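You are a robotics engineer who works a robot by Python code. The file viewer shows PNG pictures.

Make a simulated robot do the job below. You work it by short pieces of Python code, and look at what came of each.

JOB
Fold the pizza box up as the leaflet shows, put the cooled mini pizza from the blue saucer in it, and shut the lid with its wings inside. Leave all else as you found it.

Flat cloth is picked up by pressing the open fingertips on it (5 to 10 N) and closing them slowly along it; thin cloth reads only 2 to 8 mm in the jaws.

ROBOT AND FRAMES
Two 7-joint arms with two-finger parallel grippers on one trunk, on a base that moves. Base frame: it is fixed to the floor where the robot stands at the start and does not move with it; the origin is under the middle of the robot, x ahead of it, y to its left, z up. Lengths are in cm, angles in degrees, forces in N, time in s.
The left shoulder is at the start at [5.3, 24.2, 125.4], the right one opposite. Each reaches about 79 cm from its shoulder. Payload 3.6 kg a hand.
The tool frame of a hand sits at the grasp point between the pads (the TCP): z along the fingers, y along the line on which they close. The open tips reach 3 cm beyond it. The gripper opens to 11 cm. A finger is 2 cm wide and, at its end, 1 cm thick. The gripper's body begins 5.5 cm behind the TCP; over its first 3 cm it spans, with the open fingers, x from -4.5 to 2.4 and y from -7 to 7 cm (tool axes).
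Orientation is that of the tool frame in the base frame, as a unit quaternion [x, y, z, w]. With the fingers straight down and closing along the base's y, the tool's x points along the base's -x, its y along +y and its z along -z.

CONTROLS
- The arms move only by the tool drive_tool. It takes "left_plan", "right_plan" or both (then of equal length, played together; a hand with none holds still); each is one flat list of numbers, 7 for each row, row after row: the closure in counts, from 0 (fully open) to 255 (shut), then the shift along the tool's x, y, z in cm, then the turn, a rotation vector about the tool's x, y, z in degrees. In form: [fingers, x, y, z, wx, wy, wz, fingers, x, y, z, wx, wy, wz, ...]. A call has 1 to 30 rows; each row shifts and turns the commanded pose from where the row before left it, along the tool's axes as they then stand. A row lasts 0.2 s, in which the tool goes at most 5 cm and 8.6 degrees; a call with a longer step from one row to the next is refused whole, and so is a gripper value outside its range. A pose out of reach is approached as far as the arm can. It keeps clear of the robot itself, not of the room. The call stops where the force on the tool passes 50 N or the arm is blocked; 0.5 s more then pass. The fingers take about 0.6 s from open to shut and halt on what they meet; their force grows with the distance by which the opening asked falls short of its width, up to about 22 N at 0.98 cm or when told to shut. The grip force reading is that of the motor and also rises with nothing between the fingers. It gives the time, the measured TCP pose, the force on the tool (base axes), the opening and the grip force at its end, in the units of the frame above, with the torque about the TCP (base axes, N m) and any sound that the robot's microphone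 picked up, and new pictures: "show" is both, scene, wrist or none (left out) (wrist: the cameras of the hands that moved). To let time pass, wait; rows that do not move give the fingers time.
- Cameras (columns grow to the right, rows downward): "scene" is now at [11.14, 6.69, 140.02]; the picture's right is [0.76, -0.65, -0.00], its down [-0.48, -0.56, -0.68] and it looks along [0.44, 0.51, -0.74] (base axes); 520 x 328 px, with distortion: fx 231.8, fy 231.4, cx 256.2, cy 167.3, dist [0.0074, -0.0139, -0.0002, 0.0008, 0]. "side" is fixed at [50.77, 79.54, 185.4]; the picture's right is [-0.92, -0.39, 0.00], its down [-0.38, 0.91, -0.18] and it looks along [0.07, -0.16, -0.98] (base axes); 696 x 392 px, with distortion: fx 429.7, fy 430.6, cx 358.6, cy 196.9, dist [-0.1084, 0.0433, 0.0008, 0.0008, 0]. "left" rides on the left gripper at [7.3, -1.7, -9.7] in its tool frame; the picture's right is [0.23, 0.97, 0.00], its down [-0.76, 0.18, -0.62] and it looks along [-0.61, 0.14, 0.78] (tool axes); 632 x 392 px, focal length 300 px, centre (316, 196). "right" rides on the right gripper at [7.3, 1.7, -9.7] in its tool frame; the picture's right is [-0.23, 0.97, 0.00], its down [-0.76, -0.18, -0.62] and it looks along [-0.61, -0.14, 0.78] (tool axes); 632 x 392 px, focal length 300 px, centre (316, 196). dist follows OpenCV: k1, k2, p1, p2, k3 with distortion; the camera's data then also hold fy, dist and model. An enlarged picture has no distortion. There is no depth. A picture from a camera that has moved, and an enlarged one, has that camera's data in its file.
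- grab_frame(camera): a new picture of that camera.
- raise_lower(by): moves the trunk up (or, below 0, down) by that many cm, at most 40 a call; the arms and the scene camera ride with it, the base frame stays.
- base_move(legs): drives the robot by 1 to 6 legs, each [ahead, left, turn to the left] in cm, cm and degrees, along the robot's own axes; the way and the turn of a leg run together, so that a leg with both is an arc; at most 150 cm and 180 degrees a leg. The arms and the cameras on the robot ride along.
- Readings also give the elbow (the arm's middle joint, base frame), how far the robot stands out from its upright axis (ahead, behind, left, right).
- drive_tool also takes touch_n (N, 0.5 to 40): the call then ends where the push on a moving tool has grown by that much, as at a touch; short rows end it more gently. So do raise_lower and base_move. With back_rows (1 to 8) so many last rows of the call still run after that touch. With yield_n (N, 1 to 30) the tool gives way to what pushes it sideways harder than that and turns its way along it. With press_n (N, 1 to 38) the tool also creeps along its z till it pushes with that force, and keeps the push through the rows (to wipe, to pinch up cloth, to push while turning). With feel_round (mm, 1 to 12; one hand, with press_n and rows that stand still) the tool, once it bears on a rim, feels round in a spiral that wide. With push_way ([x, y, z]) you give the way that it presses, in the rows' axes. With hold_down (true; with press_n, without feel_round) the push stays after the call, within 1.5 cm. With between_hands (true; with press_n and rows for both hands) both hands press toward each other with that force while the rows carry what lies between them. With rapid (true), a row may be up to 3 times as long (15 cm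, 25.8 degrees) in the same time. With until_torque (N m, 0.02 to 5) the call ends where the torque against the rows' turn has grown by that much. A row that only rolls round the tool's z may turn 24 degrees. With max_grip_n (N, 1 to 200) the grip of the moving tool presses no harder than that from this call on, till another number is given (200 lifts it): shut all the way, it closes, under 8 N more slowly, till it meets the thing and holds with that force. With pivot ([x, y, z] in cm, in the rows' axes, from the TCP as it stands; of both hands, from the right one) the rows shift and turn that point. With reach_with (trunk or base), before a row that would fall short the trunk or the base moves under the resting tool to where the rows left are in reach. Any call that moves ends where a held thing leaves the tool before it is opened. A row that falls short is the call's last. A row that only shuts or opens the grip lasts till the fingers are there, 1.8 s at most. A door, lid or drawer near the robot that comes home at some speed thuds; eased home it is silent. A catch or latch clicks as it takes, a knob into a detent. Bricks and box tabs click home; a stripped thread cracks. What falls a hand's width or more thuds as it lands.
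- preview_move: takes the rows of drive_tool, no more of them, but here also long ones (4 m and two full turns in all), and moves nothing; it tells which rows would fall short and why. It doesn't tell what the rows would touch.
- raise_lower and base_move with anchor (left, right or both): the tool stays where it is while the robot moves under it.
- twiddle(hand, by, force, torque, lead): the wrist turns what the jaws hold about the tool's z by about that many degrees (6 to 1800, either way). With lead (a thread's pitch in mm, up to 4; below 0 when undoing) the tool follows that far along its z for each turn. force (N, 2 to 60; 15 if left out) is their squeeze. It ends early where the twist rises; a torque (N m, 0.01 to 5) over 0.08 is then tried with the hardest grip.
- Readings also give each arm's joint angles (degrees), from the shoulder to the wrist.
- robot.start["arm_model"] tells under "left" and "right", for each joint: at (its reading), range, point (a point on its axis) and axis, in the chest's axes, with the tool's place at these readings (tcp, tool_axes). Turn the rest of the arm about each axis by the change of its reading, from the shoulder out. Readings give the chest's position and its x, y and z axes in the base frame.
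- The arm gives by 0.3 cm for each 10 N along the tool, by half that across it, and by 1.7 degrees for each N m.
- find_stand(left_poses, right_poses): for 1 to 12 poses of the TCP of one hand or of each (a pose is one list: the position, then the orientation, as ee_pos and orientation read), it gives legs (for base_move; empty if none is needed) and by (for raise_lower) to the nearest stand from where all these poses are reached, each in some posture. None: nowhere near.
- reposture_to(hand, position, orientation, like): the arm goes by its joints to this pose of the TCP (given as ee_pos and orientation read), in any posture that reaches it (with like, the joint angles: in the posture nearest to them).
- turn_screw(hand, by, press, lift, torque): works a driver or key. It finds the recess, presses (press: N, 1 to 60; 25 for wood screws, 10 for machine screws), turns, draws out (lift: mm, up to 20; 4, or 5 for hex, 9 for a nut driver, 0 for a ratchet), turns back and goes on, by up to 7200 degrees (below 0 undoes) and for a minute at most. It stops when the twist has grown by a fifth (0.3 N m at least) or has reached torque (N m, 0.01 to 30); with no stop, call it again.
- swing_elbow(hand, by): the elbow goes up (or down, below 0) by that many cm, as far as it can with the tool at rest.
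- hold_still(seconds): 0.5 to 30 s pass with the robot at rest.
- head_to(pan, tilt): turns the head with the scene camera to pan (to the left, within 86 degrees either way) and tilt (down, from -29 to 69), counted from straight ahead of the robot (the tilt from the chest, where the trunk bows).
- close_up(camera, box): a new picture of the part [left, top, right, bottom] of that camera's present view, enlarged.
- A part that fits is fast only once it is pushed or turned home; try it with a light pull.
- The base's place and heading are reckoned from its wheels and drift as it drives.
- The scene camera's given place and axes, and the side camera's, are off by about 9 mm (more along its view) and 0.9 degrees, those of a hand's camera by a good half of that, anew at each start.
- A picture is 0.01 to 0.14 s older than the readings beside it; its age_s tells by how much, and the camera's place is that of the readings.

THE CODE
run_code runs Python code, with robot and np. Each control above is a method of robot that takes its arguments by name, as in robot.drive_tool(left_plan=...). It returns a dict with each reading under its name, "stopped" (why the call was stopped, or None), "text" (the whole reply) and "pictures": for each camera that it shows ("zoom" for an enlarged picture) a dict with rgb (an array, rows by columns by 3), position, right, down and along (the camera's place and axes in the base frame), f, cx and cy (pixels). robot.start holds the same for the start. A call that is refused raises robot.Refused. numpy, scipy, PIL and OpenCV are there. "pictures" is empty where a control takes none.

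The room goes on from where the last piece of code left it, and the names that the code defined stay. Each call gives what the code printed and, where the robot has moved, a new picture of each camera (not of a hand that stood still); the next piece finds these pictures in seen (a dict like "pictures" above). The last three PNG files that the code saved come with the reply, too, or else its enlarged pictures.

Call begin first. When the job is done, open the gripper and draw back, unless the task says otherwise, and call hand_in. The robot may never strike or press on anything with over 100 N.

Request:
begin()

```text
The code runs in /workdir/runs/start0.
time_s: 0.0
left_ee_pos: [37.52, 42.16, 104.55]
left_orientation: [-0.001, 1.0, -0.001, 0.001]
left_wrist_force: [-0.3, -0.6, -1.8]
left_moment: [-0.03, 0.01, 0.0]
left_width: 11.01
left_finger_force: 0.0
left_joint angles: [40.8, 80.1, -33.5, 115.6, 123.3, -117.6, 70.6]
left_elbow: [11.12, 54.45, 121.02]
right_ee_pos: [28.53, 2.68, 97.66]
right_orientation: [0.001, 1.0, 0.0, 0.0]
right_wrist_force: [-0.5, 0.0, 0.3]
right_moment: [0.02, 0.04, 0.02]
right_width: 11.0
right_finger_force: 0.0
right_joint angles: [83.3, 7.2, -97.0, 116.9, -138.4, 106.6, -103.1]
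right_elbow: [35.87, -24.9, 118.45]
trunk travel left (down, up): [-36.9, 39.4]
robot x, y, heading: [-0.02, -0.22, -0.1]
stands out: [43.0, 27.3, 61.6, 31.6]
chest position: [3.4, -0.01, 125.47]
chest axes: [[0.9956, 0.0, -0.0934], [0.0, 1.0, -0.0002], [0.0934, 0.0002, 0.9956]]
head pan, tilt: [49.2, 47.3]
at 0 s; pictures: scene, right, left, side
```

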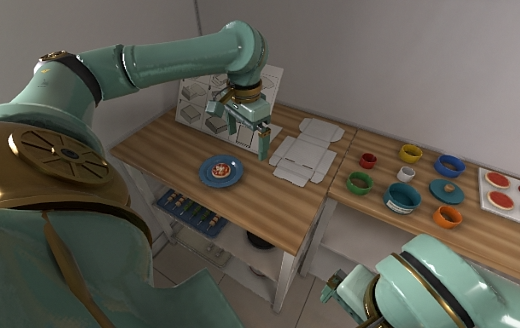

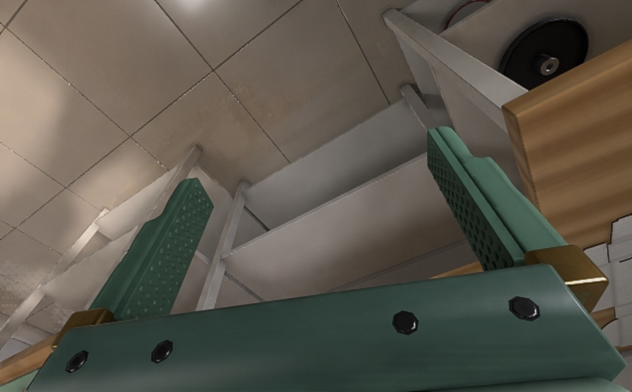

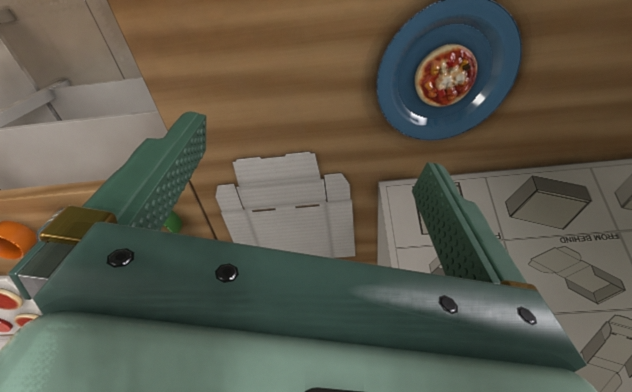

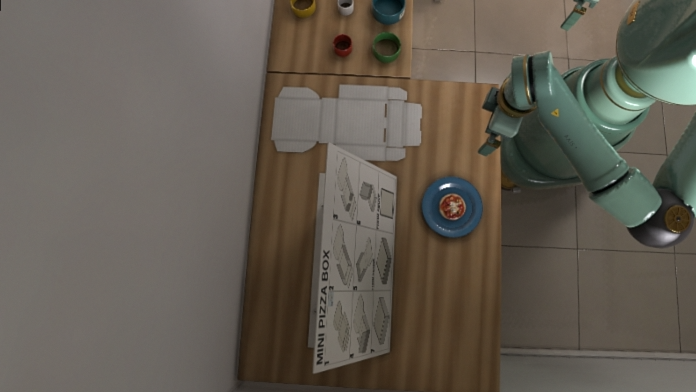

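```python
from PIL import Image
def save(p,name,scale=1):
    im=Image.fromarray(p['rgb'] if isinstance(p,dict) else p)
    if scale!=1: im=im.resize((int(im.width*scale),int(im.height*scale)),Image.LANCZOS)
    im.save(name)
r=robot.close_up(camera='side',box=[300,135,420,380]); z=r['pictures']['zoom']; print(z['rgb'].shape, {k:v for k,v in z.items() if k!='rgb'})
save(np.rot90(z['rgb'],-1).copy(),'a.png')
r=robot.close_up(camera='side',box=[260,70,440,180]); z=r['pictures']['zoom']; print(z['rgb'].shape)
save(z,'b.png')
r=robot.close_up(camera='scene',box=[165,55,355,195]); z=r['pictures']['zoom']; save(z,'c.png')
print(robot.start.keys())
print(robot.start['arm_model'])
```

```text
(390, 696, 3) {'position': array([ 50.77,  79.54, 185.4 ]), 'right': array([-0.9205, -0.3907,  0.    ]), 'down': array([-0.3846,  0.9061, -0.1761]), 'along': array([ 0.0688, -0.1621, -0.9844]), 'f': 673.6, 'cx': 345.7, 'cy': 97.2, 'age_s': 0.1}
(390, 696, 3)
dict_keys(['stopped', 'text', 'time_s', 'left_ee_pos', 'left_orientation', 'left_wrist_force', 'left_moment', 'left_width', 'left_finger_force', 'left_joint angles', 'left_elbow', 'right_ee_pos', 'right_orientation', 'right_wrist_force', 'right_moment', 'right_width', 'right_finger_force', 'right_joint angles', 'right_elbow', 'trunk travel left (down, up)', 'robot x, y, heading', 'stands out', 'chest position', 'chest axes', 'head pan, tilt', 'pictures', 'arm_model'])
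{'left': {'at': [40.79, 80.06, -33.52, 115.65, 123.26, -117.6, 70.58], 'range': [[-66.0, 170.0], [-23.0, 147.0], [-147.0, 147.0], [2.0, 144.0], [-164.0, 164.0], [-164.0, 164.0], [-172.0, 172.0]], 'point': [[1.95, 17.34, 0.03], [1.95, 24.14, 0.03], [3.0, 33.36, -1.19], [8.34, 54.6, -3.65], [17.63, 52.35, -2.2], [34.09, 42.32, 1.26], [34.6, 42.32, -4.22]], 'axis': [[0.0, -1.0, -0.0002], [0.7568, -0.0001, 0.6536], [-0.1128, -0.985, 0.1304], [0.1187, -0.1436, -0.9825], [-0.8405, 0.5122, -0.1765], [-0.8595, -0.2887, 0.4217], [-0.0934, -0.0001, 0.9956]], 'slides': [False, False, False, False, False, False, False], 'tcp': [35.86, 42.32, -17.66], 'tool_axes': [[-0.9956, -0.0008, -0.0934], [-0.0008, 1.0, 0.0], [0.0934, 0.0001, -0.9956]]}, 'right': {'at': [83.26, 7.23, -96.99, 116.93, -138.39, 106.58, -103.1], 'range': [[-66.0, 170.0], [-23.0, 147.0], [-147.0, 147.0], [2.0, 144.0], [-164.0, 164.0], [-164.0, 164.0], [-172.0, 172.0]], 'point': [[1.95, -17.4, 0.02], [1.95, -24.2, 0.02], [11.17, -25.38, -1.07], [33.01, -25.25, -4.0], [32.5, -15.66, -5.1], [25.68, 2.65, -6.43], [26.2, 2.65, -11.91]], 'axis': [[0.0, -1.0, -0.0002], [-0.1169, 0.0002, -0.9931], [0.9853, -0.1258, -0.116], [0.1312, 0.1205, 0.984], [-0.3483, 0.9349, -0.068], [-0.7929, 0.1977, -0.5764], [0.0933, 0.0011, -0.9956]], 'slides': [False, False, False, False, False, False, False], 'tcp': [27.45, 2.67, -25.35], 'tool_axes': [[-0.9956, 0.0011, -0.0933], [0.001, 1.0, 0.0011], [0.0933, 0.0011, -0.9956]]}}
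at 0 s; pictures: a.png, b.png, c.png
```

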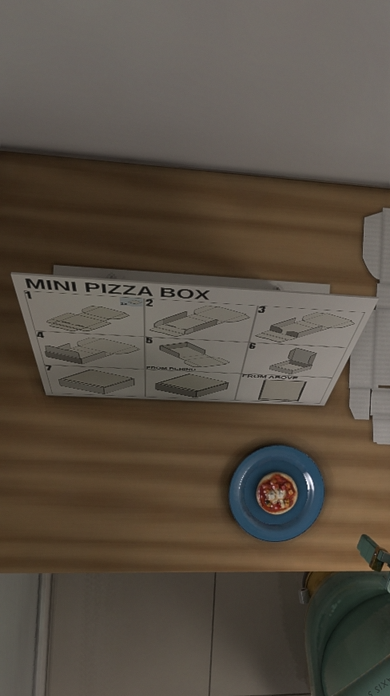

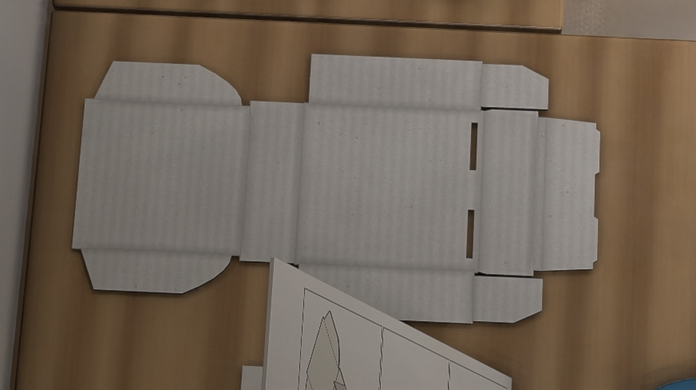

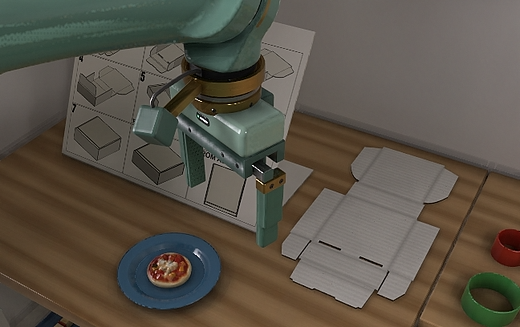

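```python
import cv2
def zoom(cam,box,name=None):
    r=robot.close_up(camera=cam,box=box); z=r['pictures']['zoom']
    if name: save(z,name)
    return z
for i,(t,b) in enumerate([(290,375),(215,300),(140,225)]):
    z=zoom('side',[305,t,405,b])
    im=np.rot90(z['rgb'],-1).copy()
    im=cv2.resize(im,None,fx=2,fy=2,interpolation=cv2.INTER_CUBIC)
    h=im.shape[0]
    save(im[h//4:3*h//4+50],f'l{i}.png')
```

```text
at 0 s; pictures: l0.png, l1.png, l2.png
```

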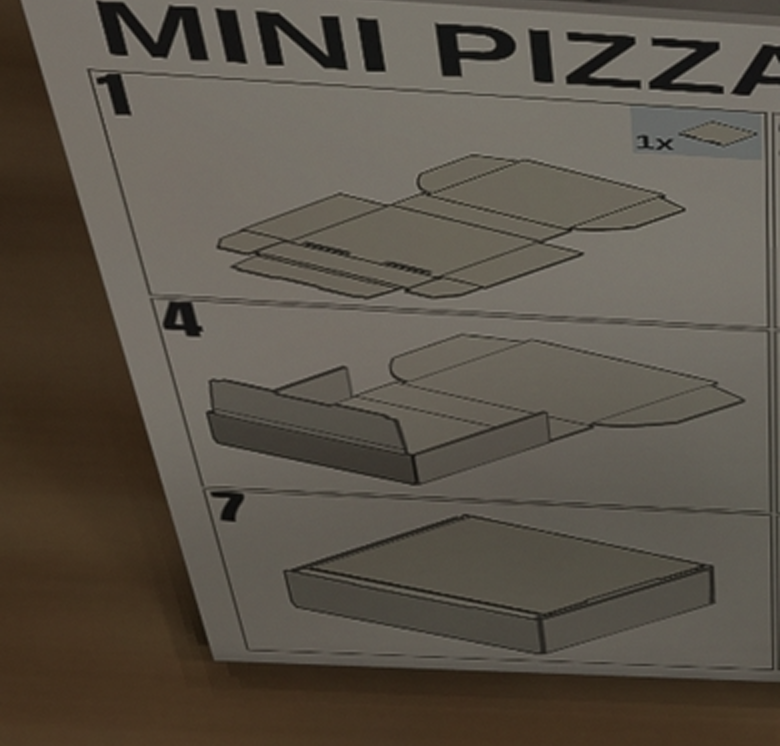

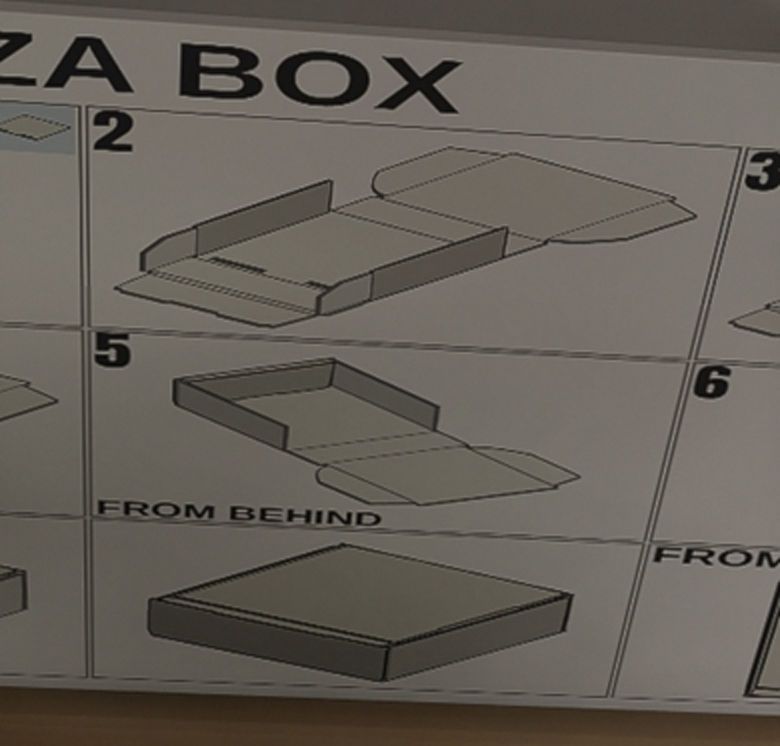

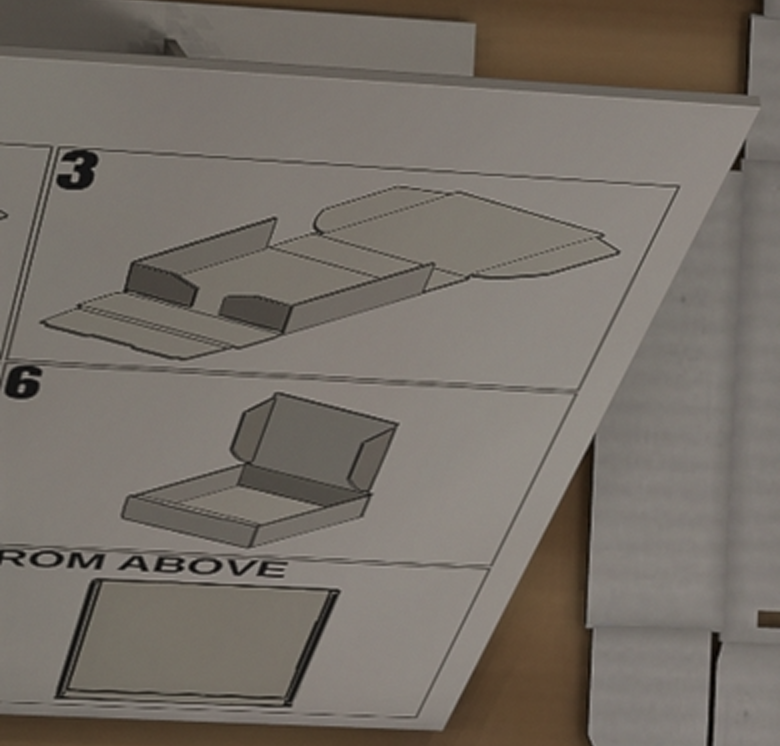

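```python
from scipy.spatial.transform import Rotation as R
def ray(p,u,v):
    f=p['f']; fy=p.get('fy',f)
    if 'dist' in p and p['dist'] is not None:
        K=np.array([[f,0,p['cx']],[0,fy,p['cy']],[0,0,1.]])
        x,y=cv2.undistortPoints(np.array([[[u,v]]],float),K,np.array(p['dist'],float))[0,0]
    else: x,y=(u-p['cx'])/f,(v-p['cy'])/fy
    d=np.array(p['right'])*x+np.array(p['down'])*y+np.array(p['along'])
    return np.array(p['position'],float),d/np.linalg.norm(d)
def onz(p,u,v,z):
    o,d=ray(p,u,v); return o+d*(z-o[2])/d[2]
def proj(p,X):
    X=np.atleast_2d(np.array(X,float))-np.array(p['position'])
    c=np.stack([X@np.array(p['right']),X@np.array(p['down']),X@np.array(p['along'])],1)
    f=p['f']; fy=p.get('fy',f)
    K=np.array([[f,0,p['cx']],[0,fy,p['cy']],[0,0,1.]])
    d=np.array(p['dist'],float) if p.get('dist') is not None else np.zeros(5)
    return cv2.projectPoints(c,np.zeros(3),np.zeros(3),K,d)[0][:,0,:]
def tri(*obs):
    A=np.zeros((3,3));b=np.zeros(3);rs=[]
    for p,u,v in obs:
        o,d=ray(p,u,v);M=np.eye(3)-np.outer(d,d);A+=M;b+=M@o;rs.append((M,o))
    X=np.linalg.solve(A,b)
    return X,[round(float(np.linalg.norm(M@(X-o))),2) for M,o in rs]
np.set_printoptions(precision=2,suppress=True)
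zs=zoom('side',[260,70,440,180]); zc=zoom('scene',[260,105,355,195],'c.png'); zl=zoom('left',[200,130,380,270],'d.png')
for z in (zs,zc,zl): print({k:v for k,v in z.items() if k!='rgb'})
print({k:v for k,v in robot.start['pictures']['side'].items() if k!='rgb'})
```

```text
{'position': array([ 50.77,  79.54, 185.4 ]), 'right': array([-0.92, -0.39,  0.  ]), 'down': array([-0.38,  0.91, -0.18]), 'along': array([ 0.07, -0.16, -0.98]), 'f': 1497.1, 'cx': 378.8, 'cy': 448.1, 'age_s': 0.1}
{'position': array([ 11.14,   6.69, 140.02]), 'right': array([ 0.76, -0.65, -0.  ]), 'down': array([-0.48, -0.56, -0.68]), 'along': array([ 0.44,  0.51, -0.74]), 'f': 842.4, 'cx': 73.9, 'cy': 226.5, 'age_s': 0.114}
{'position': array([ 30.19,  40.59, 114.2 ]), 'right': array([-0.23,  0.97, -0.  ]), 'down': array([0.76, 0.18, 0.62]), 'along': array([ 0.61,  0.14, -0.78]), 'f': 841.3, 'cx': 388.8, 'cy': 184.8, 'age_s': 0.104}
{'position': array([ 50.77,  79.54, 185.4 ]), 'right': array([-0.92, -0.39,  0.  ]), 'down': array([-0.38,  0.91, -0.18]), 'along': array([ 0.07, -0.16, -0.98]), 'f': 429.7, 'cx': 358.6, 'cy': 196.9, 'fy': 430.6, 'dist': array([-0.11,  0.04,  0.  ,  0.  ,  0.  ]), 'model': 'radial', 'age_s': 0.1}
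at 0 s; pictures: c.png, d.png
```

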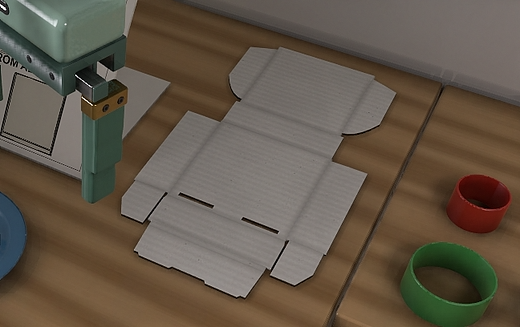

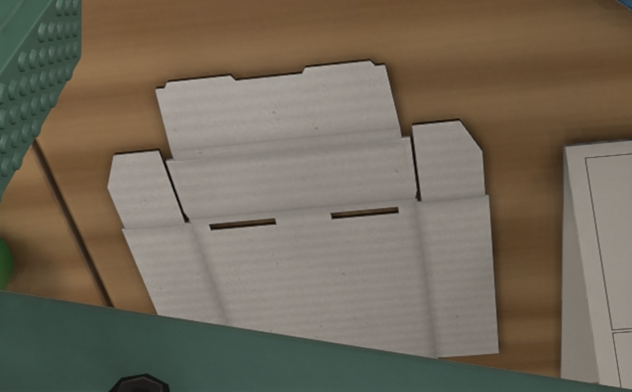

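```python
print(tri((zs,474,123),(zl,210,228),(zc,278,231)))
print(tri((zs,470,258),(zl,398,210),(zc,180,195)))
print(tri((zs,474,123),(zl,210,228)))
print(tri((zs,470,258),(zl,398,210)))
print(tri((zs,474,123),(zc,278,231)))
print(tri((zs,470,258),(zc,180,195)))
print(tri((zs,311,54),(zc,367,173)))
print(tri((zs,85,98),(zc,374,76)))
print(tri((zs,595,123),(zl,156,88),(zc,247,297)))
print(tri((zs,592,269),(zl,385,65),(zc,136,251)))
```

```text
(array([62.  , 36.72, 79.4 ]), [0.75, 1.34, 1.22])
(array([58.2 , 46.47, 79.6 ]), [0.66, 1.27, 1.33])
(array([60.92, 37.78, 81.35]), [0.43, 0.43])
(array([57.3 , 47.21, 81.43]), [0.23, 0.23])
(array([61.82, 35.95, 79.16]), [0.69, 0.69])
(array([58.18, 45.77, 79.06]), [0.76, 0.76])
(array([75.42, 35.39, 78.8 ]), [0.79, 0.79])
(array([90.02, 45.07, 78.44]), [0.97, 0.97])
(array([53.72, 33.24, 79.18]), [0.83, 1.33, 1.09])
(array([49.68, 43.84, 79.58]), [0.71, 1.22, 1.21])
at 0 s; pictures: none, as the robot has not moved
```

```python
side=robot.start['pictures']['side']
Z=80.3
pts=dict(lidTipR=(85,98),lidTipL=(72,248),lidRootR=(243,105),lidRootL=(233,255),backR=(250,101),baseBackR=(308,103),sideRb=(311,54),sideRf=(483,61),earRtip=(549,109),earRtip2=(549,77),frontR0=(483,110),frontR1=(538,112),innerR=(597,123),innerL=(592,269),frontL1=(533,275),sideLf=(472,322),earLtip=(543,279),slR0=(474,123),slR1=(473,170),slL0=(471,210),slL1=(470,258))
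P={k:onz(zs,*v,Z) for k,v in pts.items()}
for k in P: print(k,P[k])
for k,v in dict(tFR=(502,84),tFL=(501,390),tBR=(267,73),tBL=(238,380),t2F=(412,77),t2F0=(412,0),pizza=(452,206),leafBR=(397,177),leafBL=(390,352)).items(): print(k,onz(side,*v,80))
r=robot.head_to(pan=0,tilt=45); save(r['pictures']['scene'],'a.png')
r=robot.head_to(pan=-50,tilt=45); save(r['pictures']['scene'],'b.png')
r=robot.head_to(pan=35,tilt=45); save(r['pictures']['scene'],'c.png')
```

```text
lidTipR [88.59 46.41 80.3 ]
lidTipL [84.55 57.32 80.3 ]
lidRootR [77.54 42.32 80.3 ]
lidRootL [73.51 53.21 80.3 ]
backR [77.19 41.83 80.3 ]
baseBackR [73.15 40.29 80.3 ]
sideRb [74.49 36.64 80.3 ]
sideRf [62.43 32.12 80.3 ]
earRtip [56.47 33.72 80.3 ]
earRtip2 [57.42 31.38 80.3 ]
frontR0 [60.96 35.71 80.3 ]
frontR1 [57.14 34.26 80.3 ]
innerR [52.79 33.35 80.3 ]
innerL [48.99 43.96 80.3 ]
frontL1 [52.78 46.06 80.3 ]
sideLf [55.53 51.06 80.3 ]
earLtip [52.   46.05 80.3 ]
slR0 [61.19 36.92 80.3 ]
slR1 [59.86 40.34 80.3 ]
slL0 [58.82 43.25 80.3 ]
slL1 [57.5  46.66 80.3 ]
tFR [34.88 19.14 80.  ]
tFL [ 8.94 91.72 80.  ]
tBR [93.73 40.88 80.  ]
tBL [ 67.3  113.91  80.  ]
t2F [57.71 26.99 80.  ]
t2F0 [66.2   5.18 80.  ]
pizza [35.8 55.2 80. ]
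leafBR [51.23 53.74 80.  ]
leafBL [36.73 93.58 80.  ]
at 5 s; pictures: scene, side, a.png, b.png, c.png
```

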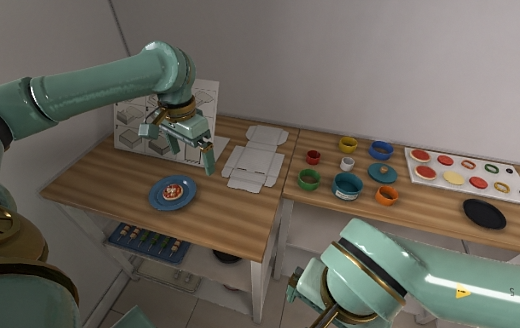

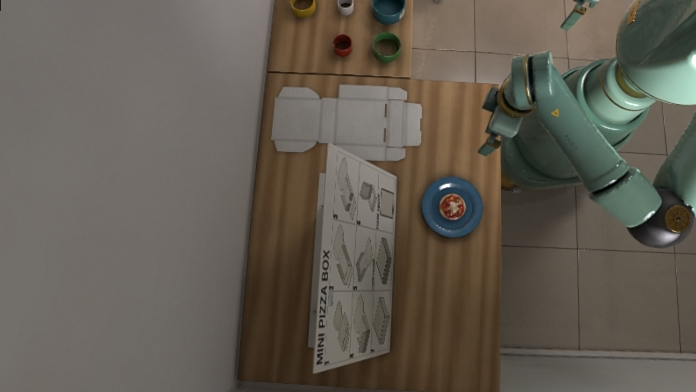

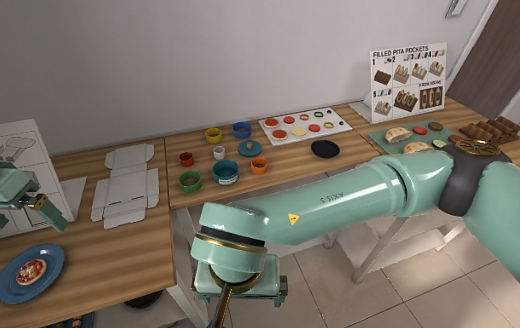

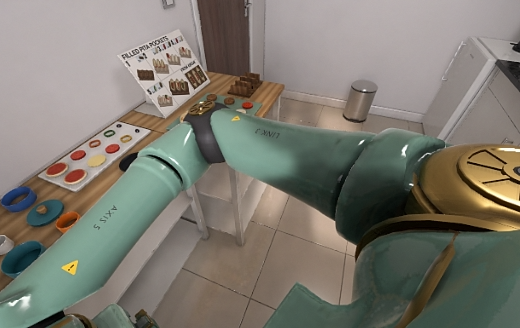

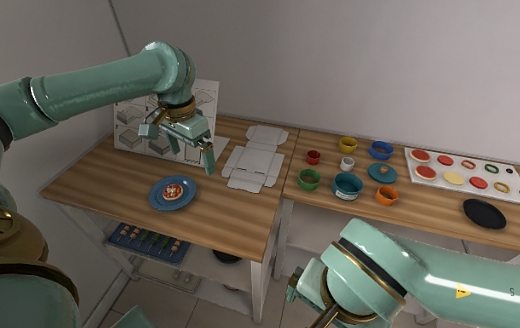

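```python
TH=np.radians(20.0)
RT=R.from_euler('z',TH)
def toT(X): return RT.inv().apply(np.array(X,float))
def toB(X): return RT.apply(np.array(X,float))
for k in P: print(k,toT(P[k]))
z=zoom('side',[470,20,696,260],'a.png')
print('wall',toT(onz(side,600,349,0)),toT(onz(side,520,348,0)),toT(onz(side,600,356,8)))
print('base',toT(onz(side,503,186,10)),toT(onz(side,503,186,30)),toT(onz(side,503,140,30)))
for k,v in dict(tFR=(502,84),tFL=(501,390),tBR=(267,73),tBL=(238,380),t2F=(412,77),t2F0=(412,0),pizza=(452,206),leafBR=(397,177),leafBL=(390,352),green=(386,47),red=(343,45)).items(): print(k,toT(onz(side,*v,80)))
print(tri((side,329,144),(seen['scene'],220,81)), toT(tri((side,329,144),(seen['scene'],220,81))[0]))
```

```text
lidTipR [99.12 13.31 80.3 ]
lidTipL [99.06 24.95 80.3 ]
lidRootR [87.34 13.25 80.3 ]
lidRootL [87.27 24.86 80.3 ]
backR [86.84 12.91 80.3 ]
baseBackR [82.52 12.84 80.3 ]
sideRb [82.53  8.95 80.3 ]
sideRf [69.65  8.83 80.3 ]
earRtip [64.6  12.37 80.3 ]
earRtip2 [64.68  9.85 80.3 ]
frontR0 [69.5  12.71 80.3 ]
frontR1 [65.41 12.65 80.3 ]
innerR [61.01 13.29 80.3 ]
innerL [61.07 24.55 80.3 ]
frontL1 [65.35 25.23 80.3 ]
sideLf [69.64 28.99 80.3 ]
earLtip [64.62 25.49 80.3 ]
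slR0 [70.12 13.76 80.3 ]
slR1 [70.05 17.43 80.3 ]
slL0 [70.07 20.52 80.3 ]
slL1 [69.99 24.18 80.3 ]
wall [-30.04  84.77   0.  ] [ 5.19 85.3   0.  ] [-25.46  86.37   8.  ]
base [16.05 18.2  10.  ] [22.76 22.66 30.  ] [22.52  4.74 30.  ]
tFR [39.33  6.06 80.  ]
tFL [39.76 83.13 80.  ]
tBR [102.06   6.36  80.  ]
tBL [102.2   84.02  80.  ]
t2F [63.46  5.63 80.  ]
t2F0 [ 63.98 -17.78  80.  ]
pizza [52.52 39.63 80.  ]
leafBR [66.52 32.98 80.  ]
leafBL [66.53 75.38 80.  ]
green [70.68 -2.77 80.  ]
red [82.29 -2.76 80.  ]
(array([ 66.36,  58.56, 105.95]), [0.93, 0.93]) [ 82.39  32.33 105.95]
at 5 s; pictures: a.png
```

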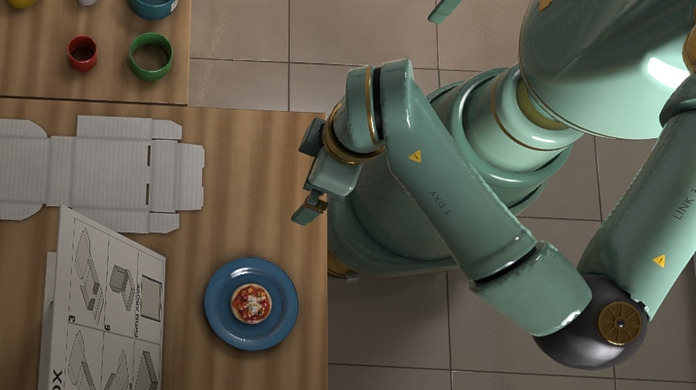

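```python
r=robot.base_move(legs=[[0,0,20.1],[3,16,0]]); print(r['text'])
r=robot.head_to(pan=0,tilt=50)
```

```text
time_s: 8.2
left_ee_pos: [17.24, 68.85, 104.49]
left_orientation: [-0.18, 0.984, -0.001, -0.001]
left_wrist_force: [0.2, -0.8, -0.2]
left_moment: [-0.02, -0.04, 0.01]
left_width: 11.01
left_finger_force: 0.1
left_joint angles: [40.9, 79.9, -33.6, 115.5, 123.3, -117.8, 70.6]
left_elbow: [-11.62, 70.79, 121.11]
right_ee_pos: [22.71, 28.5, 97.69]
right_orientation: [-0.179, 0.984, 0.0, -0.001]
right_wrist_force: [-1.4, 0.1, -1.2]
right_moment: [-0.03, -0.03, 0.01]
right_width: 11.0
right_finger_force: 0.0
right_joint angles: [83.3, 7.2, -97.0, 116.9, -138.3, 106.6, -103.1]
right_elbow: [39.67, 5.29, 118.55]
trunk travel left (down, up): [-36.9, 39.4]
robot x, y, heading: [-2.73, 15.71, 20.8]
stands out: [43.1, 30.4, 61.7, 31.6]
chest position: [0.24, 17.13, 125.51]
chest axes: [[0.9311, 0.3525, -0.0935], [-0.3542, 0.9352, -0.0011], [0.0871, 0.0341, 0.9956]]
head pan, tilt: [35.1, 45.0]
at 10 s; pictures: scene, right, left, side
```

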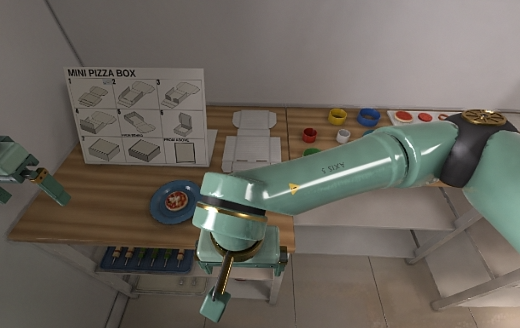

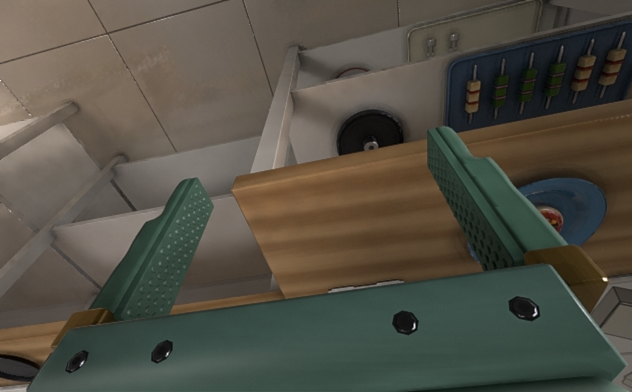

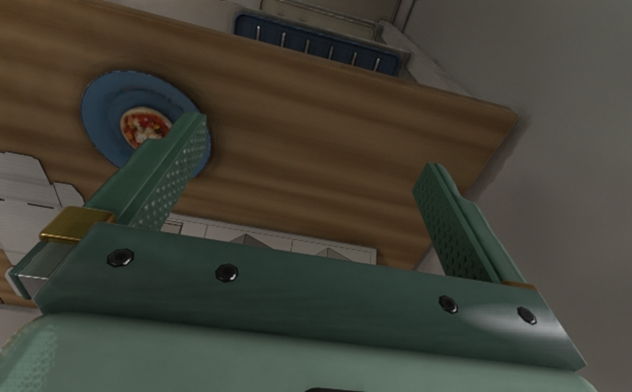

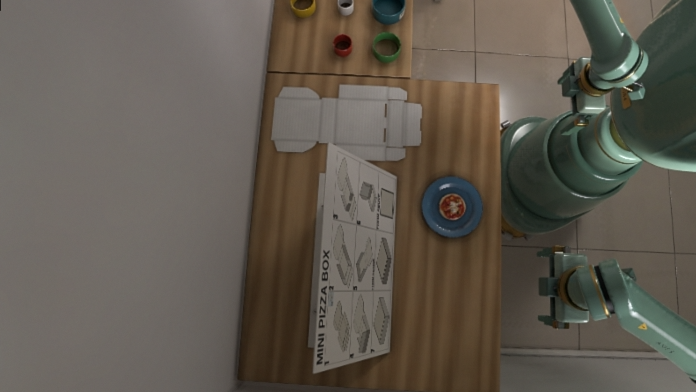

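```python
z=zoom('scene',[60,62,215,170]); save(z,'a.png',2)
z=zoom('scene',[125,75,215,135]); save(z,'b.png',2)
z=zoom('scene',[120,110,215,170]); save(z,'c.png',2)
```

```text
at 10 s; pictures: a.png, b.png, c.png
```

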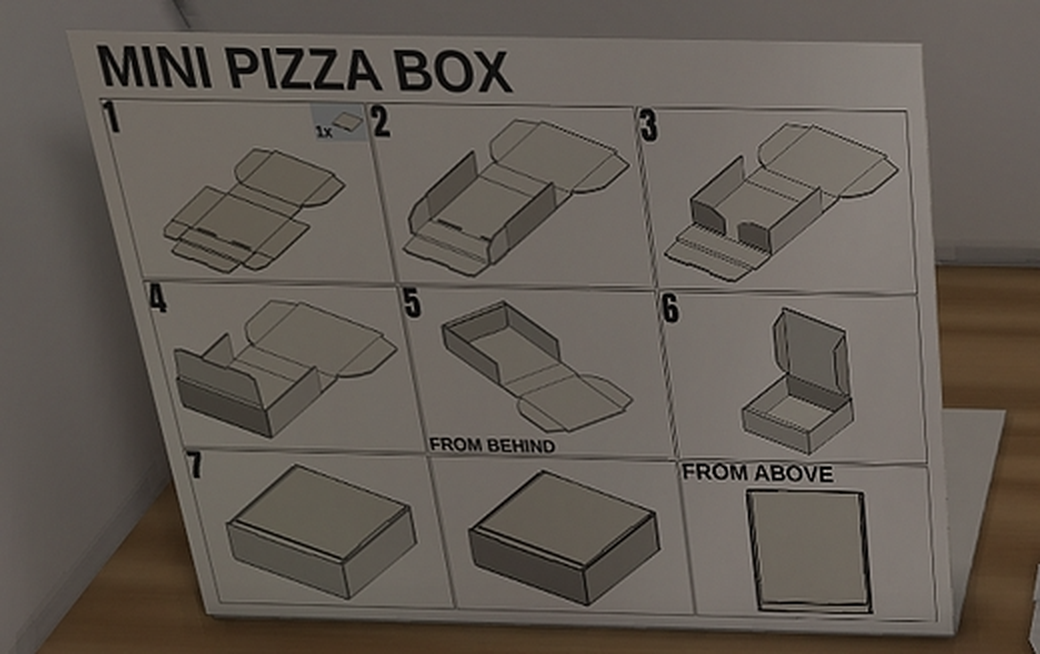

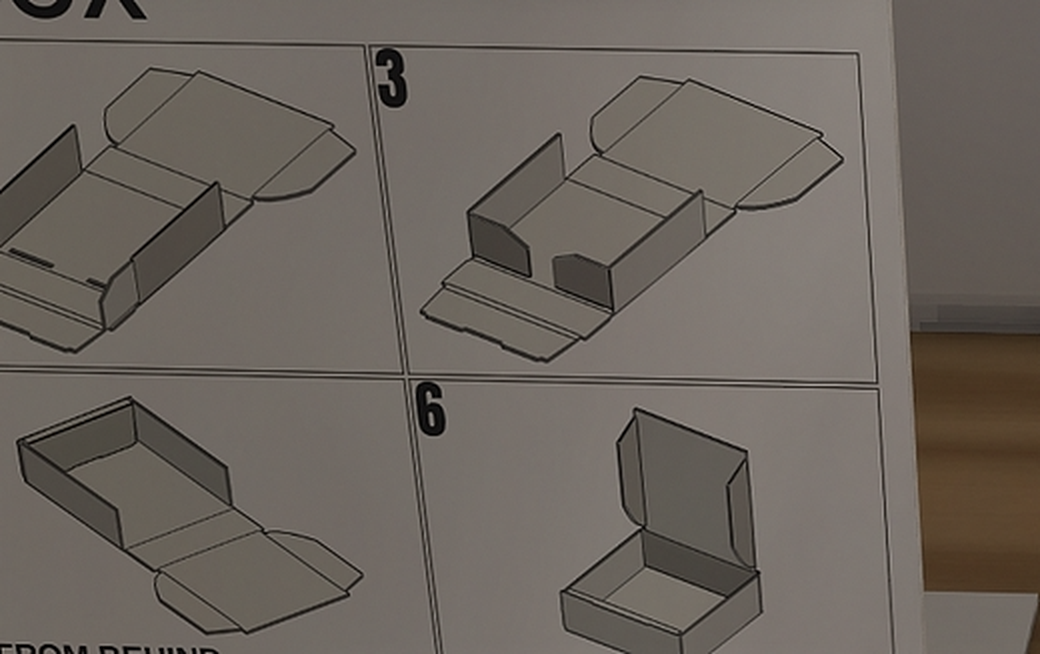

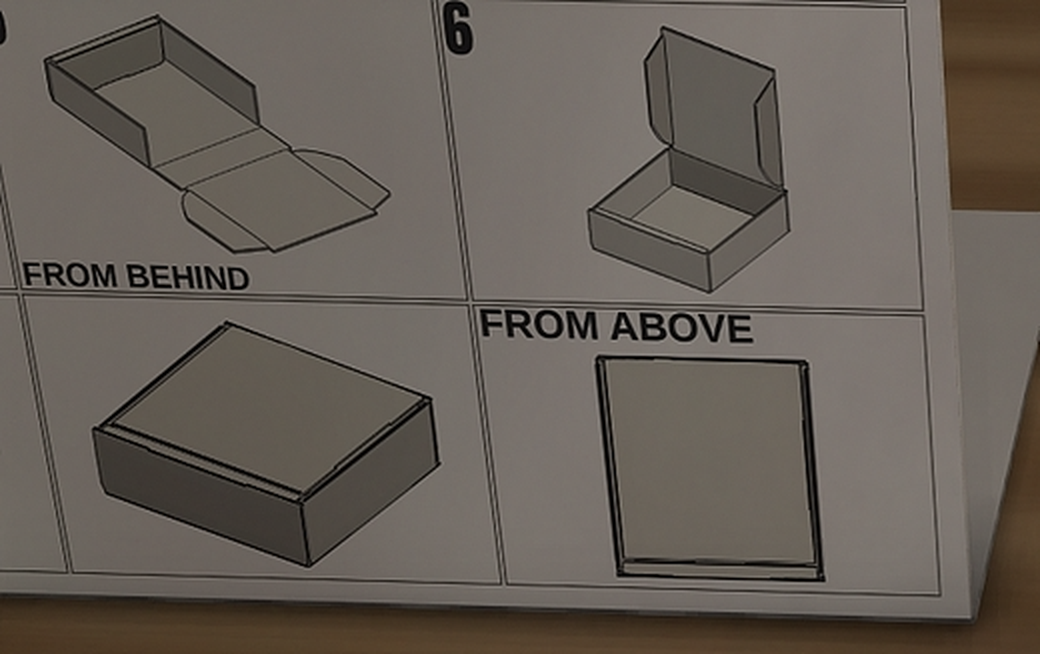

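```python
from scipy.spatial.transform import Slerp
S={'r':r}
GR={'left':0,'right':0}
def upd(r):
    S['r']=r; return r
def pose(h):
    r=S['r']; return toT(r[h+'_ee_pos']), RT.inv()*R.from_quat(r[h+'_orientation'])
def ori(z,x):
    z=np.array(z,float); z/=np.linalg.norm(z); x=np.array(x,float); x=x-z*(x@z); x/=np.linalg.norm(x)
    return R.from_matrix(np.stack([x,np.cross(z,x),z],1))
DOWN=ori([0,0,-1],[-1,0,0])
def rot(ax,deg): return R.from_euler(ax,deg,degrees=True)
def cnt(w): return float(np.clip(255*(1-w/11.0),0,255))
def mkrows(h,wps,step=3.0,astep=7.0,grip=None,start=None,n=None):
    p,q=start if start is not None else pose(h); rows=[]; g=GR[h] if grip is None else grip
    for wp in wps:
        p1=np.array(wp[0],float) if wp[0] is not None else p; q1=wp[1] if len(wp)>1 and wp[1] is not None else q
        if len(wp)>2 and wp[2] is not None: g=wp[2]
        k=n or max(1,int(np.ceil(np.linalg.norm(p1-p)/step-1e-6)),int(np.ceil(np.degrees((q.inv()*q1).magnitude())/astep-1e-6)))
        sl=Slerp([0,1],R.concatenate([q,q1])); p0=p.copy()
        for i in range(1,k+1):
            pn=p0+(p1-p0)*i/k; qn=sl(i/k)
            rows.append([g,*q.inv().apply(pn-p),*np.degrees((q.inv()*qn).as_rotvec())]); p,q=pn,qn
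    return rows
def flat(rows): return [float(x) for r_ in rows for x in r_]
def st(h,r=None):
    r=r or S['r']; p,q=pose(h); M=q.as_matrix()
    print(f"{h[0]} t={r['time_s']} p={p} z={M[:,2]} x={M[:,0]} F={toT(r[h+'_wrist_force'])} w={r[h+'_width']} gf={r[h+'_finger_force']} stop={r['stopped']}", {k:v for k,v in r.items() if 'sound' in k or 'heard' in k} or '')
def extra(r):
    known=('time_s','left_','right_','trunk travel','robot x','stands out','chest ','head pan')
    t=[l for l in r['text'].split('\n') if not l.startswith(known)]
    if t: print('   >>',' | '.join(t))
def run(h,rows,quiet=False,**kw):
    for i in range(0,len(rows),30):
        ch=rows[i:i+30]; r=upd(robot.drive_tool(**{h+'_plan':flat(ch)},**kw)); GR[h]=ch[-1][0]; extra(r)
        if r['stopped']: break
    if not quiet: st(h)
    return r
def go(h,*wps,step=3.0,astep=7.0,grip=None,quiet=False,**kw):
    return run(h,mkrows(h,wps,step,astep,grip),quiet,**kw)
def prev(h,*wps,start=None):
    rows=mkrows(h,wps,step=1000,astep=60); r=robot.preview_move(**{h+'_plan':flat(rows)}); 
    print(' '.join(l for l in r['text'].split('\n')))
def grab(c): return robot.grab_frame(camera=c)['pictures'][c]
def onzT(p,u,v,z): return toT(onz(p,u,v,z))
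def projT(p,X): return proj(p,toB(X))
st('left');st('right')
prev('right',([50,19,98],DOWN))
go('right',([50,19,98],DOWN))
print(S['r']['text'])
```

```text
l t=9.6 p=[ 39.68  58.75 104.56] z=[ 0.  0. -1.] x=[-1.   -0.01 -0.  ] F=[-0.43 -0.59 -0.3 ] w=11.01 gf=0.1 stop=None 
r t=9.6 p=[31.1  18.93 97.73] z=[-0.  0. -1.] x=[-1.   -0.01  0.  ] F=[0.14 0.38 0.9 ] w=11.0 gf=0.1 stop=None 
every row is in reach
   >> right joints allow a turn about the tool's z of: [320.0, -40.0]
r t=11.4 p=[49.85 18.94 98.09] z=[ 0. -0. -1.] x=[-1. -0. -0.] F=[ 0.47 -0.17 -0.1 ] w=11.0 gf=0.2 stop=None 
time_s: 11.4
left_ee_pos: [17.2, 68.79, 104.55]
left_orientation: [-0.18, 0.984, 0.0, 0.0]
left_wrist_force: [0.4, -0.4, -1.0]
left_moment: [0.0, -0.01, -0.02]
left_width: 11.01
left_finger_force: 0.1
left_joint angles: [40.9, 79.9, -33.6, 115.5, 123.3, -117.8, 70.6]
left_elbow: [-11.78, 71.05, 120.95]
right_ee_pos: [40.36, 34.85, 98.09]
right_orientation: [-0.176, 0.984, -0.001, 0.001]
right_wrist_force: [0.5, 0.0, -0.1]
right_moment: [-0.01, -0.01, 0.05]
right_width: 11.0
right_finger_force: 0.2
right_joint angles: [88.3, 5.1, -95.9, 78.0, -125.9, 98.9, -136.1]
right_elbow: [39.51, 6.09, 121.34]
right joints allow a turn about the tool's z of: [320.0, -40.0]
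trunk travel left (down, up): [-36.9, 39.4]
robot x, y, heading: [-2.72, 15.68, 20.8]
stands out: [53.2, 30.4, 61.6, 30.6]
chest position: [0.29, 16.98, 125.41]
chest axes: [[0.9312, 0.3524, -0.0934], [-0.354, 0.9352, -0.0003], [0.0873, 0.0333, 0.9956]]
head pan, tilt: [0.0, 50.0]
at 11 s; pictures: scene, right, side
```

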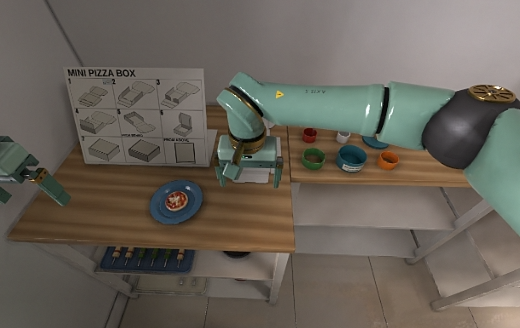

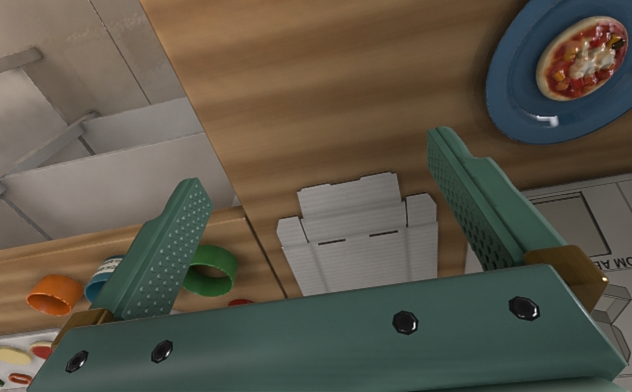

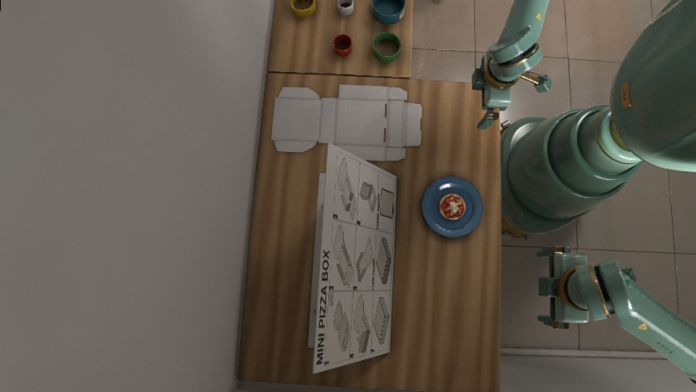

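```python
V=[]
V.append(grab('right'))
go('right',([52,19,87],DOWN)); V.append(grab('right'))
z1=zoom('right',[240,170,450,300],'a.png')
go('right',(None,None,255),(None,None,255),(None,None,255),(None,None,255))
r=go('right',([52,19,81],DOWN),step=0.3,touch_n=3)
r=upd(robot.hold_still(seconds=0.5)); st('right')
z=zoom('scene',[220,140,300,230],'b.png')
```

```text
>> right joints allow a turn about the tool's z of: [330.0, -30.0]
r t=13.4 p=[52.25 19.06 86.95] z=[ 0.  0. -1.] x=[-1.  0. -0.] F=[-0.53  0.3   0.2 ] w=11.0 gf=0.1 stop=None 
   >> right joints allow a turn about the tool's z of: [330.0, -30.0]
r t=15.4 p=[52.2  18.81 87.01] z=[-0.  0. -1.] x=[-1.  0.  0.] F=[-0.08 -0.5   0.  ] w=0.0 gf=12.0 stop=None 
   >> right joints allow a turn about the tool's z of: [330.0, -30.0] | stopped in row 16 (right hand): the force on the tool changed by as much as was asked; the commanded pose now lies on the row's line, as far along as the tool got
r t=19.0 p=[52.09 19.37 83.08] z=[-0.  0. -1.] x=[-1.  0.  0.] F=[-0.03 -1.26  1.8 ] w=0.0 gf=11.7 stop=stopped in row 16 (right hand): the force on the tool changed by as much as was asked; the commanded pose now lies on the row's line, as far along as the tool got 
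r t=19.5 p=[52.09 19.37 83.08] z=[-0.  0. -1.] x=[-1.  0.  0.] F=[-0.51 -0.24  1.  ] w=0.0 gf=12.4 stop=None
at 20 s; pictures: scene, right, side, a.png, b.png
```

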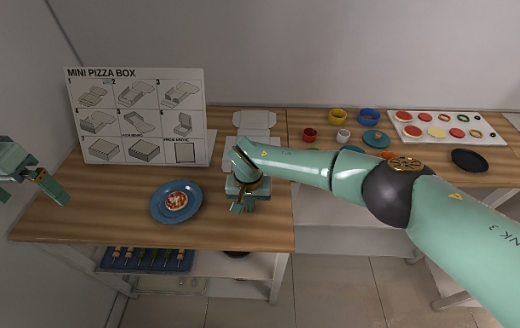

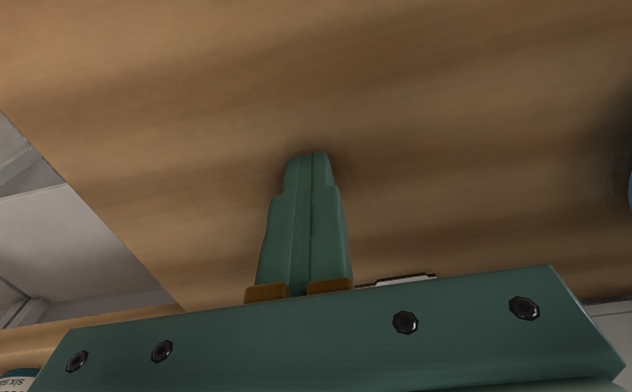

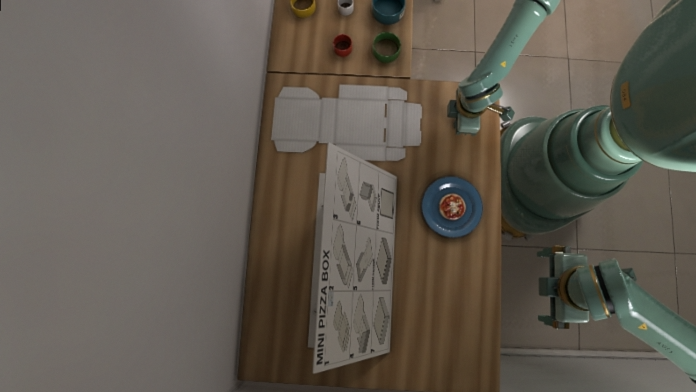

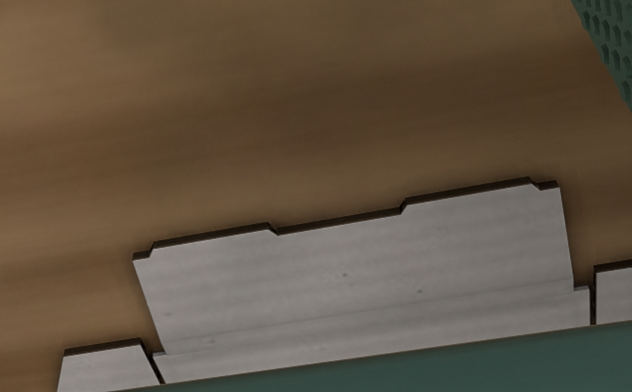

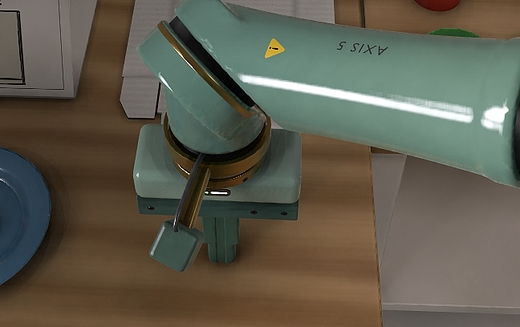

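```python
go('right',([50,19,90],DOWN,0))
def pit(deg,yaw=0):  # fingers point forward and deg below level, camera on the under/near side
    a=np.radians(deg); return rot('z',yaw)*ori([np.cos(a),0,-np.sin(a)],[-np.sin(a),0,-np.cos(a)])
prev('right',([49,19,90],pit(35)),([49,19,85],pit(35)))
```

```text
>> right joints allow a turn about the tool's z of: [320.0, -40.0]
r t=20.5 p=[49.86 18.87 90.02] z=[ 0.01 -0.   -1.  ] x=[-1.    0.   -0.01] F=[ 0.54  1.19 -0.1 ] w=11.0 gf=0.0 stop=None 
right hand would fall short: row 2 (row 2: joint 3, 5 at its end (1 is at the shoulder); short by 4.6 cm and 2.0 degrees; another posture of the arm reaches the last pose; with reach_with the robot looks for a place from which the rows are in reach)
at 21 s; pictures: scene, right, side
```

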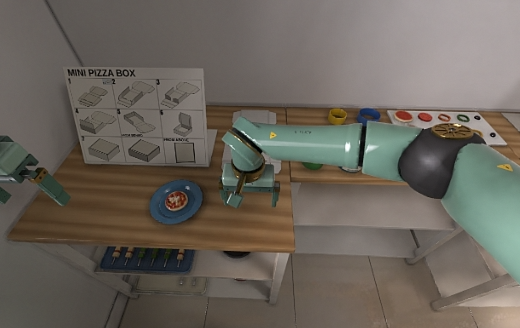

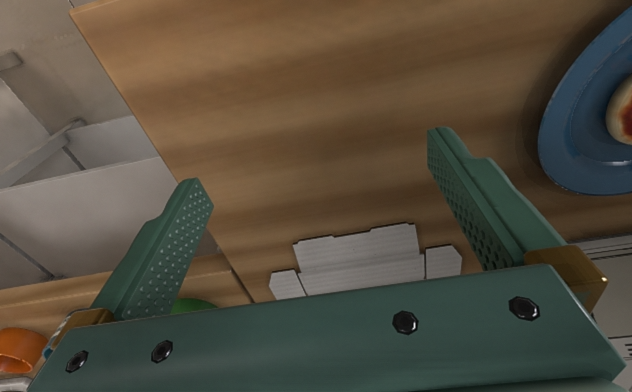

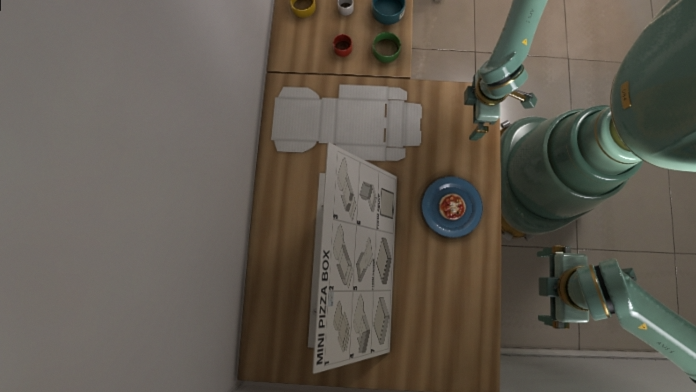

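```python
from scipy.optimize import least_squares
AM=robot.start['arm_model']
def chest():
    r=S['r']; C=np.array(r['chest axes']).T
    return toT(r['chest position']), RT.inv().as_matrix()@C
def rodr(a,t):
    K=np.array([[0,-a[2],a[1]],[a[2],0,-a[0]],[-a[1],a[0],0]]); return np.eye(3)+np.sin(t)*K+(1-np.cos(t))*K@K
AMn={h:dict(at=np.array(AM[h]['at']),ax=[np.array(a)/np.linalg.norm(a) for a in AM[h]['axis']],pt=np.array(AM[h]['point']),tcp=np.array(AM[h]['tcp']),T=np.array(AM[h]['tool_axes']).T,rg=np.array(AM[h]['range'])) for h in AM}
def fk(h,q,ch=None,full=False):
    m=AMn[h]; c,C=ch or chest(); Rm=C.copy(); t=c.copy(); pts=[];axs=[]
    for i in range(7):
        pts.append(Rm@m['pt'][i]+t); axs.append(Rm@m['ax'][i])
        Ri=rodr(m['ax'][i],np.radians(q[i]-m['at'][i])); t=t+Rm@(m['pt'][i]-Ri@m['pt'][i]); Rm=Rm@Ri
    p=Rm@m['tcp']+t; M=Rm@m['T']
    return (p,M,np.array(pts),np.array(axs)) if full else (p,M)
for h in ('left','right'):
    p,M,pts,axs=fk(h,S['r'][h+'_joint angles'],full=True); print(p,pose(h)[0],'\n',M,'\n',pts,toT(S['r'][h+'_elbow']))
def ik1(h,p,Q,q0,ch=None,it=60):
    m=AMn[h]; q=np.array(q0,float); Mt=Q.as_matrix(); ch=ch or chest()
    for _ in range(it):
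        pp,M,pts,axs=fk(h,q,ch,True)
        e=np.r_[(p-pp)/20,R.from_matrix(Mt@M.T).as_rotvec()]
        if np.linalg.norm(e)<1e-3: return q,True
        J=np.r_[np.cross(axs,pp-pts).T/20,axs.T]
        dq=np.degrees(J.T@np.linalg.solve(J@J.T+1e-3*np.eye(6),e)); dq*=min(1,25/np.abs(dq).max())
        q=np.clip(q+dq,m['rg'][:,0]+2,m['rg'][:,1]-2)
    return q,False
def iks(h,p,Q,n=60,ch=None,seed=0):
    m=AMn[h]; rng=np.random.default_rng(seed); out=[]
    for _ in range(n):
        q,ok=ik1(h,np.array(p,float),Q,rng.uniform(m['rg'][:,0],m['rg'][:,1]),ch)
        if ok:
            mg=min((q-m['rg'][:,0]).min(),(m['rg'][:,1]-q).min()); out.append((mg,q))
    out.sort(key=lambda x:-x[0]); return out
import time
t0=time.time()
for mg,q in iks('right',[49,19,85],pit(35))[:12]:
    print(round(mg),q.round(),fk('right',q,full=True)[2][3])
print(time.time()-t0)
```

```text
[ 39.64  58.61 104.55] [ 39.66  58.75 104.56] 
 [[-1.   -0.01  0.  ]
 [-0.01  1.   -0.  ]
 [-0.   -0.   -1.  ]] 
 [[  7.81  33.25 125.24]
 [  7.73  40.05 125.23]
 [  8.55  49.28 123.92]
 [ 13.39  70.57 120.97]
 [ 22.8   68.45 121.58]
 [ 39.63  58.64 123.56]
 [ 39.63  58.63 118.05]] [ 13.19  70.64 121.  ]
[49.7  18.93 89.96] [49.86 18.87 90.02] 
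 [[-1.   -0.    0.01]
 [-0.    1.   -0.  ]
 [-0.01 -0.   -1.  ]] 
 [[  8.26  -1.49 125.23]
 [  8.34  -8.29 125.23]
 [ 17.37  -8.66 122.78]
 [ 38.42  -6.66 116.58]
 [ 43.8    0.86 113.76]
 [ 49.56  18.95 108.96]
 [ 49.61  18.94 103.45]] [ 38.66  -6.65 116.89]
20 [  71.    0. -121.   88.   40.  -99.  152.] [ 36.2   -5.45 111.17]
20 [ 16.  -3. -52.  88. -18. -78.  83.] [15.97 -4.09 95.13]
20 [  72.   -0. -122.   88.   41.  -99.  152.] [ 36.34  -5.23 111.48]
18 [  73.   -1. -124.   88.   42.  -99.  154.] [ 36.54  -4.87 112.  ]
15 [ 11.  -8. -44.  88. -25. -71.  74.] [13.14 -1.63 94.99]
11 [  80.   -6. -132.   88.   48.  -96.  161.] [ 37.37  -2.44 114.96]
8 [   5.  -15.  -36.   88.  114.   63. -150.] [10.51  1.32 95.48]
6 [  4. -17. -34.  88. -34. -61.  61.] [ 9.87  2.18 95.73]
2 [  1. -21. -29.  88. -38. -56.  55.] [ 8.54  4.23 96.5 ]
2 [  1. -21. -29.  88. -38. -56.  55.] [ 8.54  4.23 96.5 ]
2 [  1. -21. -29.  88. -38. -56.  55.] [ 8.54  4.23 96.5 ]
2 [  1. -21. -29.  88. -38. -56.  55.] [ 8.54  4.23 96.5 ]
1.3697693347930908
at 21 s; pictures: none, as the robot has not moved
```

```python
def qnow(h): return np.array(S['r'][h+'_joint angles'])
prev('right',([50,10,90],pit(35,30)),([52,10,84.5],pit(35,30)))
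```

```text
right hand would fall short: row 2, 3 (row 2: joint 5 at its end (1 is at the shoulder); short by 3.2 cm and 22.0 degrees; another posture of the arm reaches the last pose; with reach_with the robot looks for a place from which the rows are in reach)
at 21 s; pictures: scene, side
```

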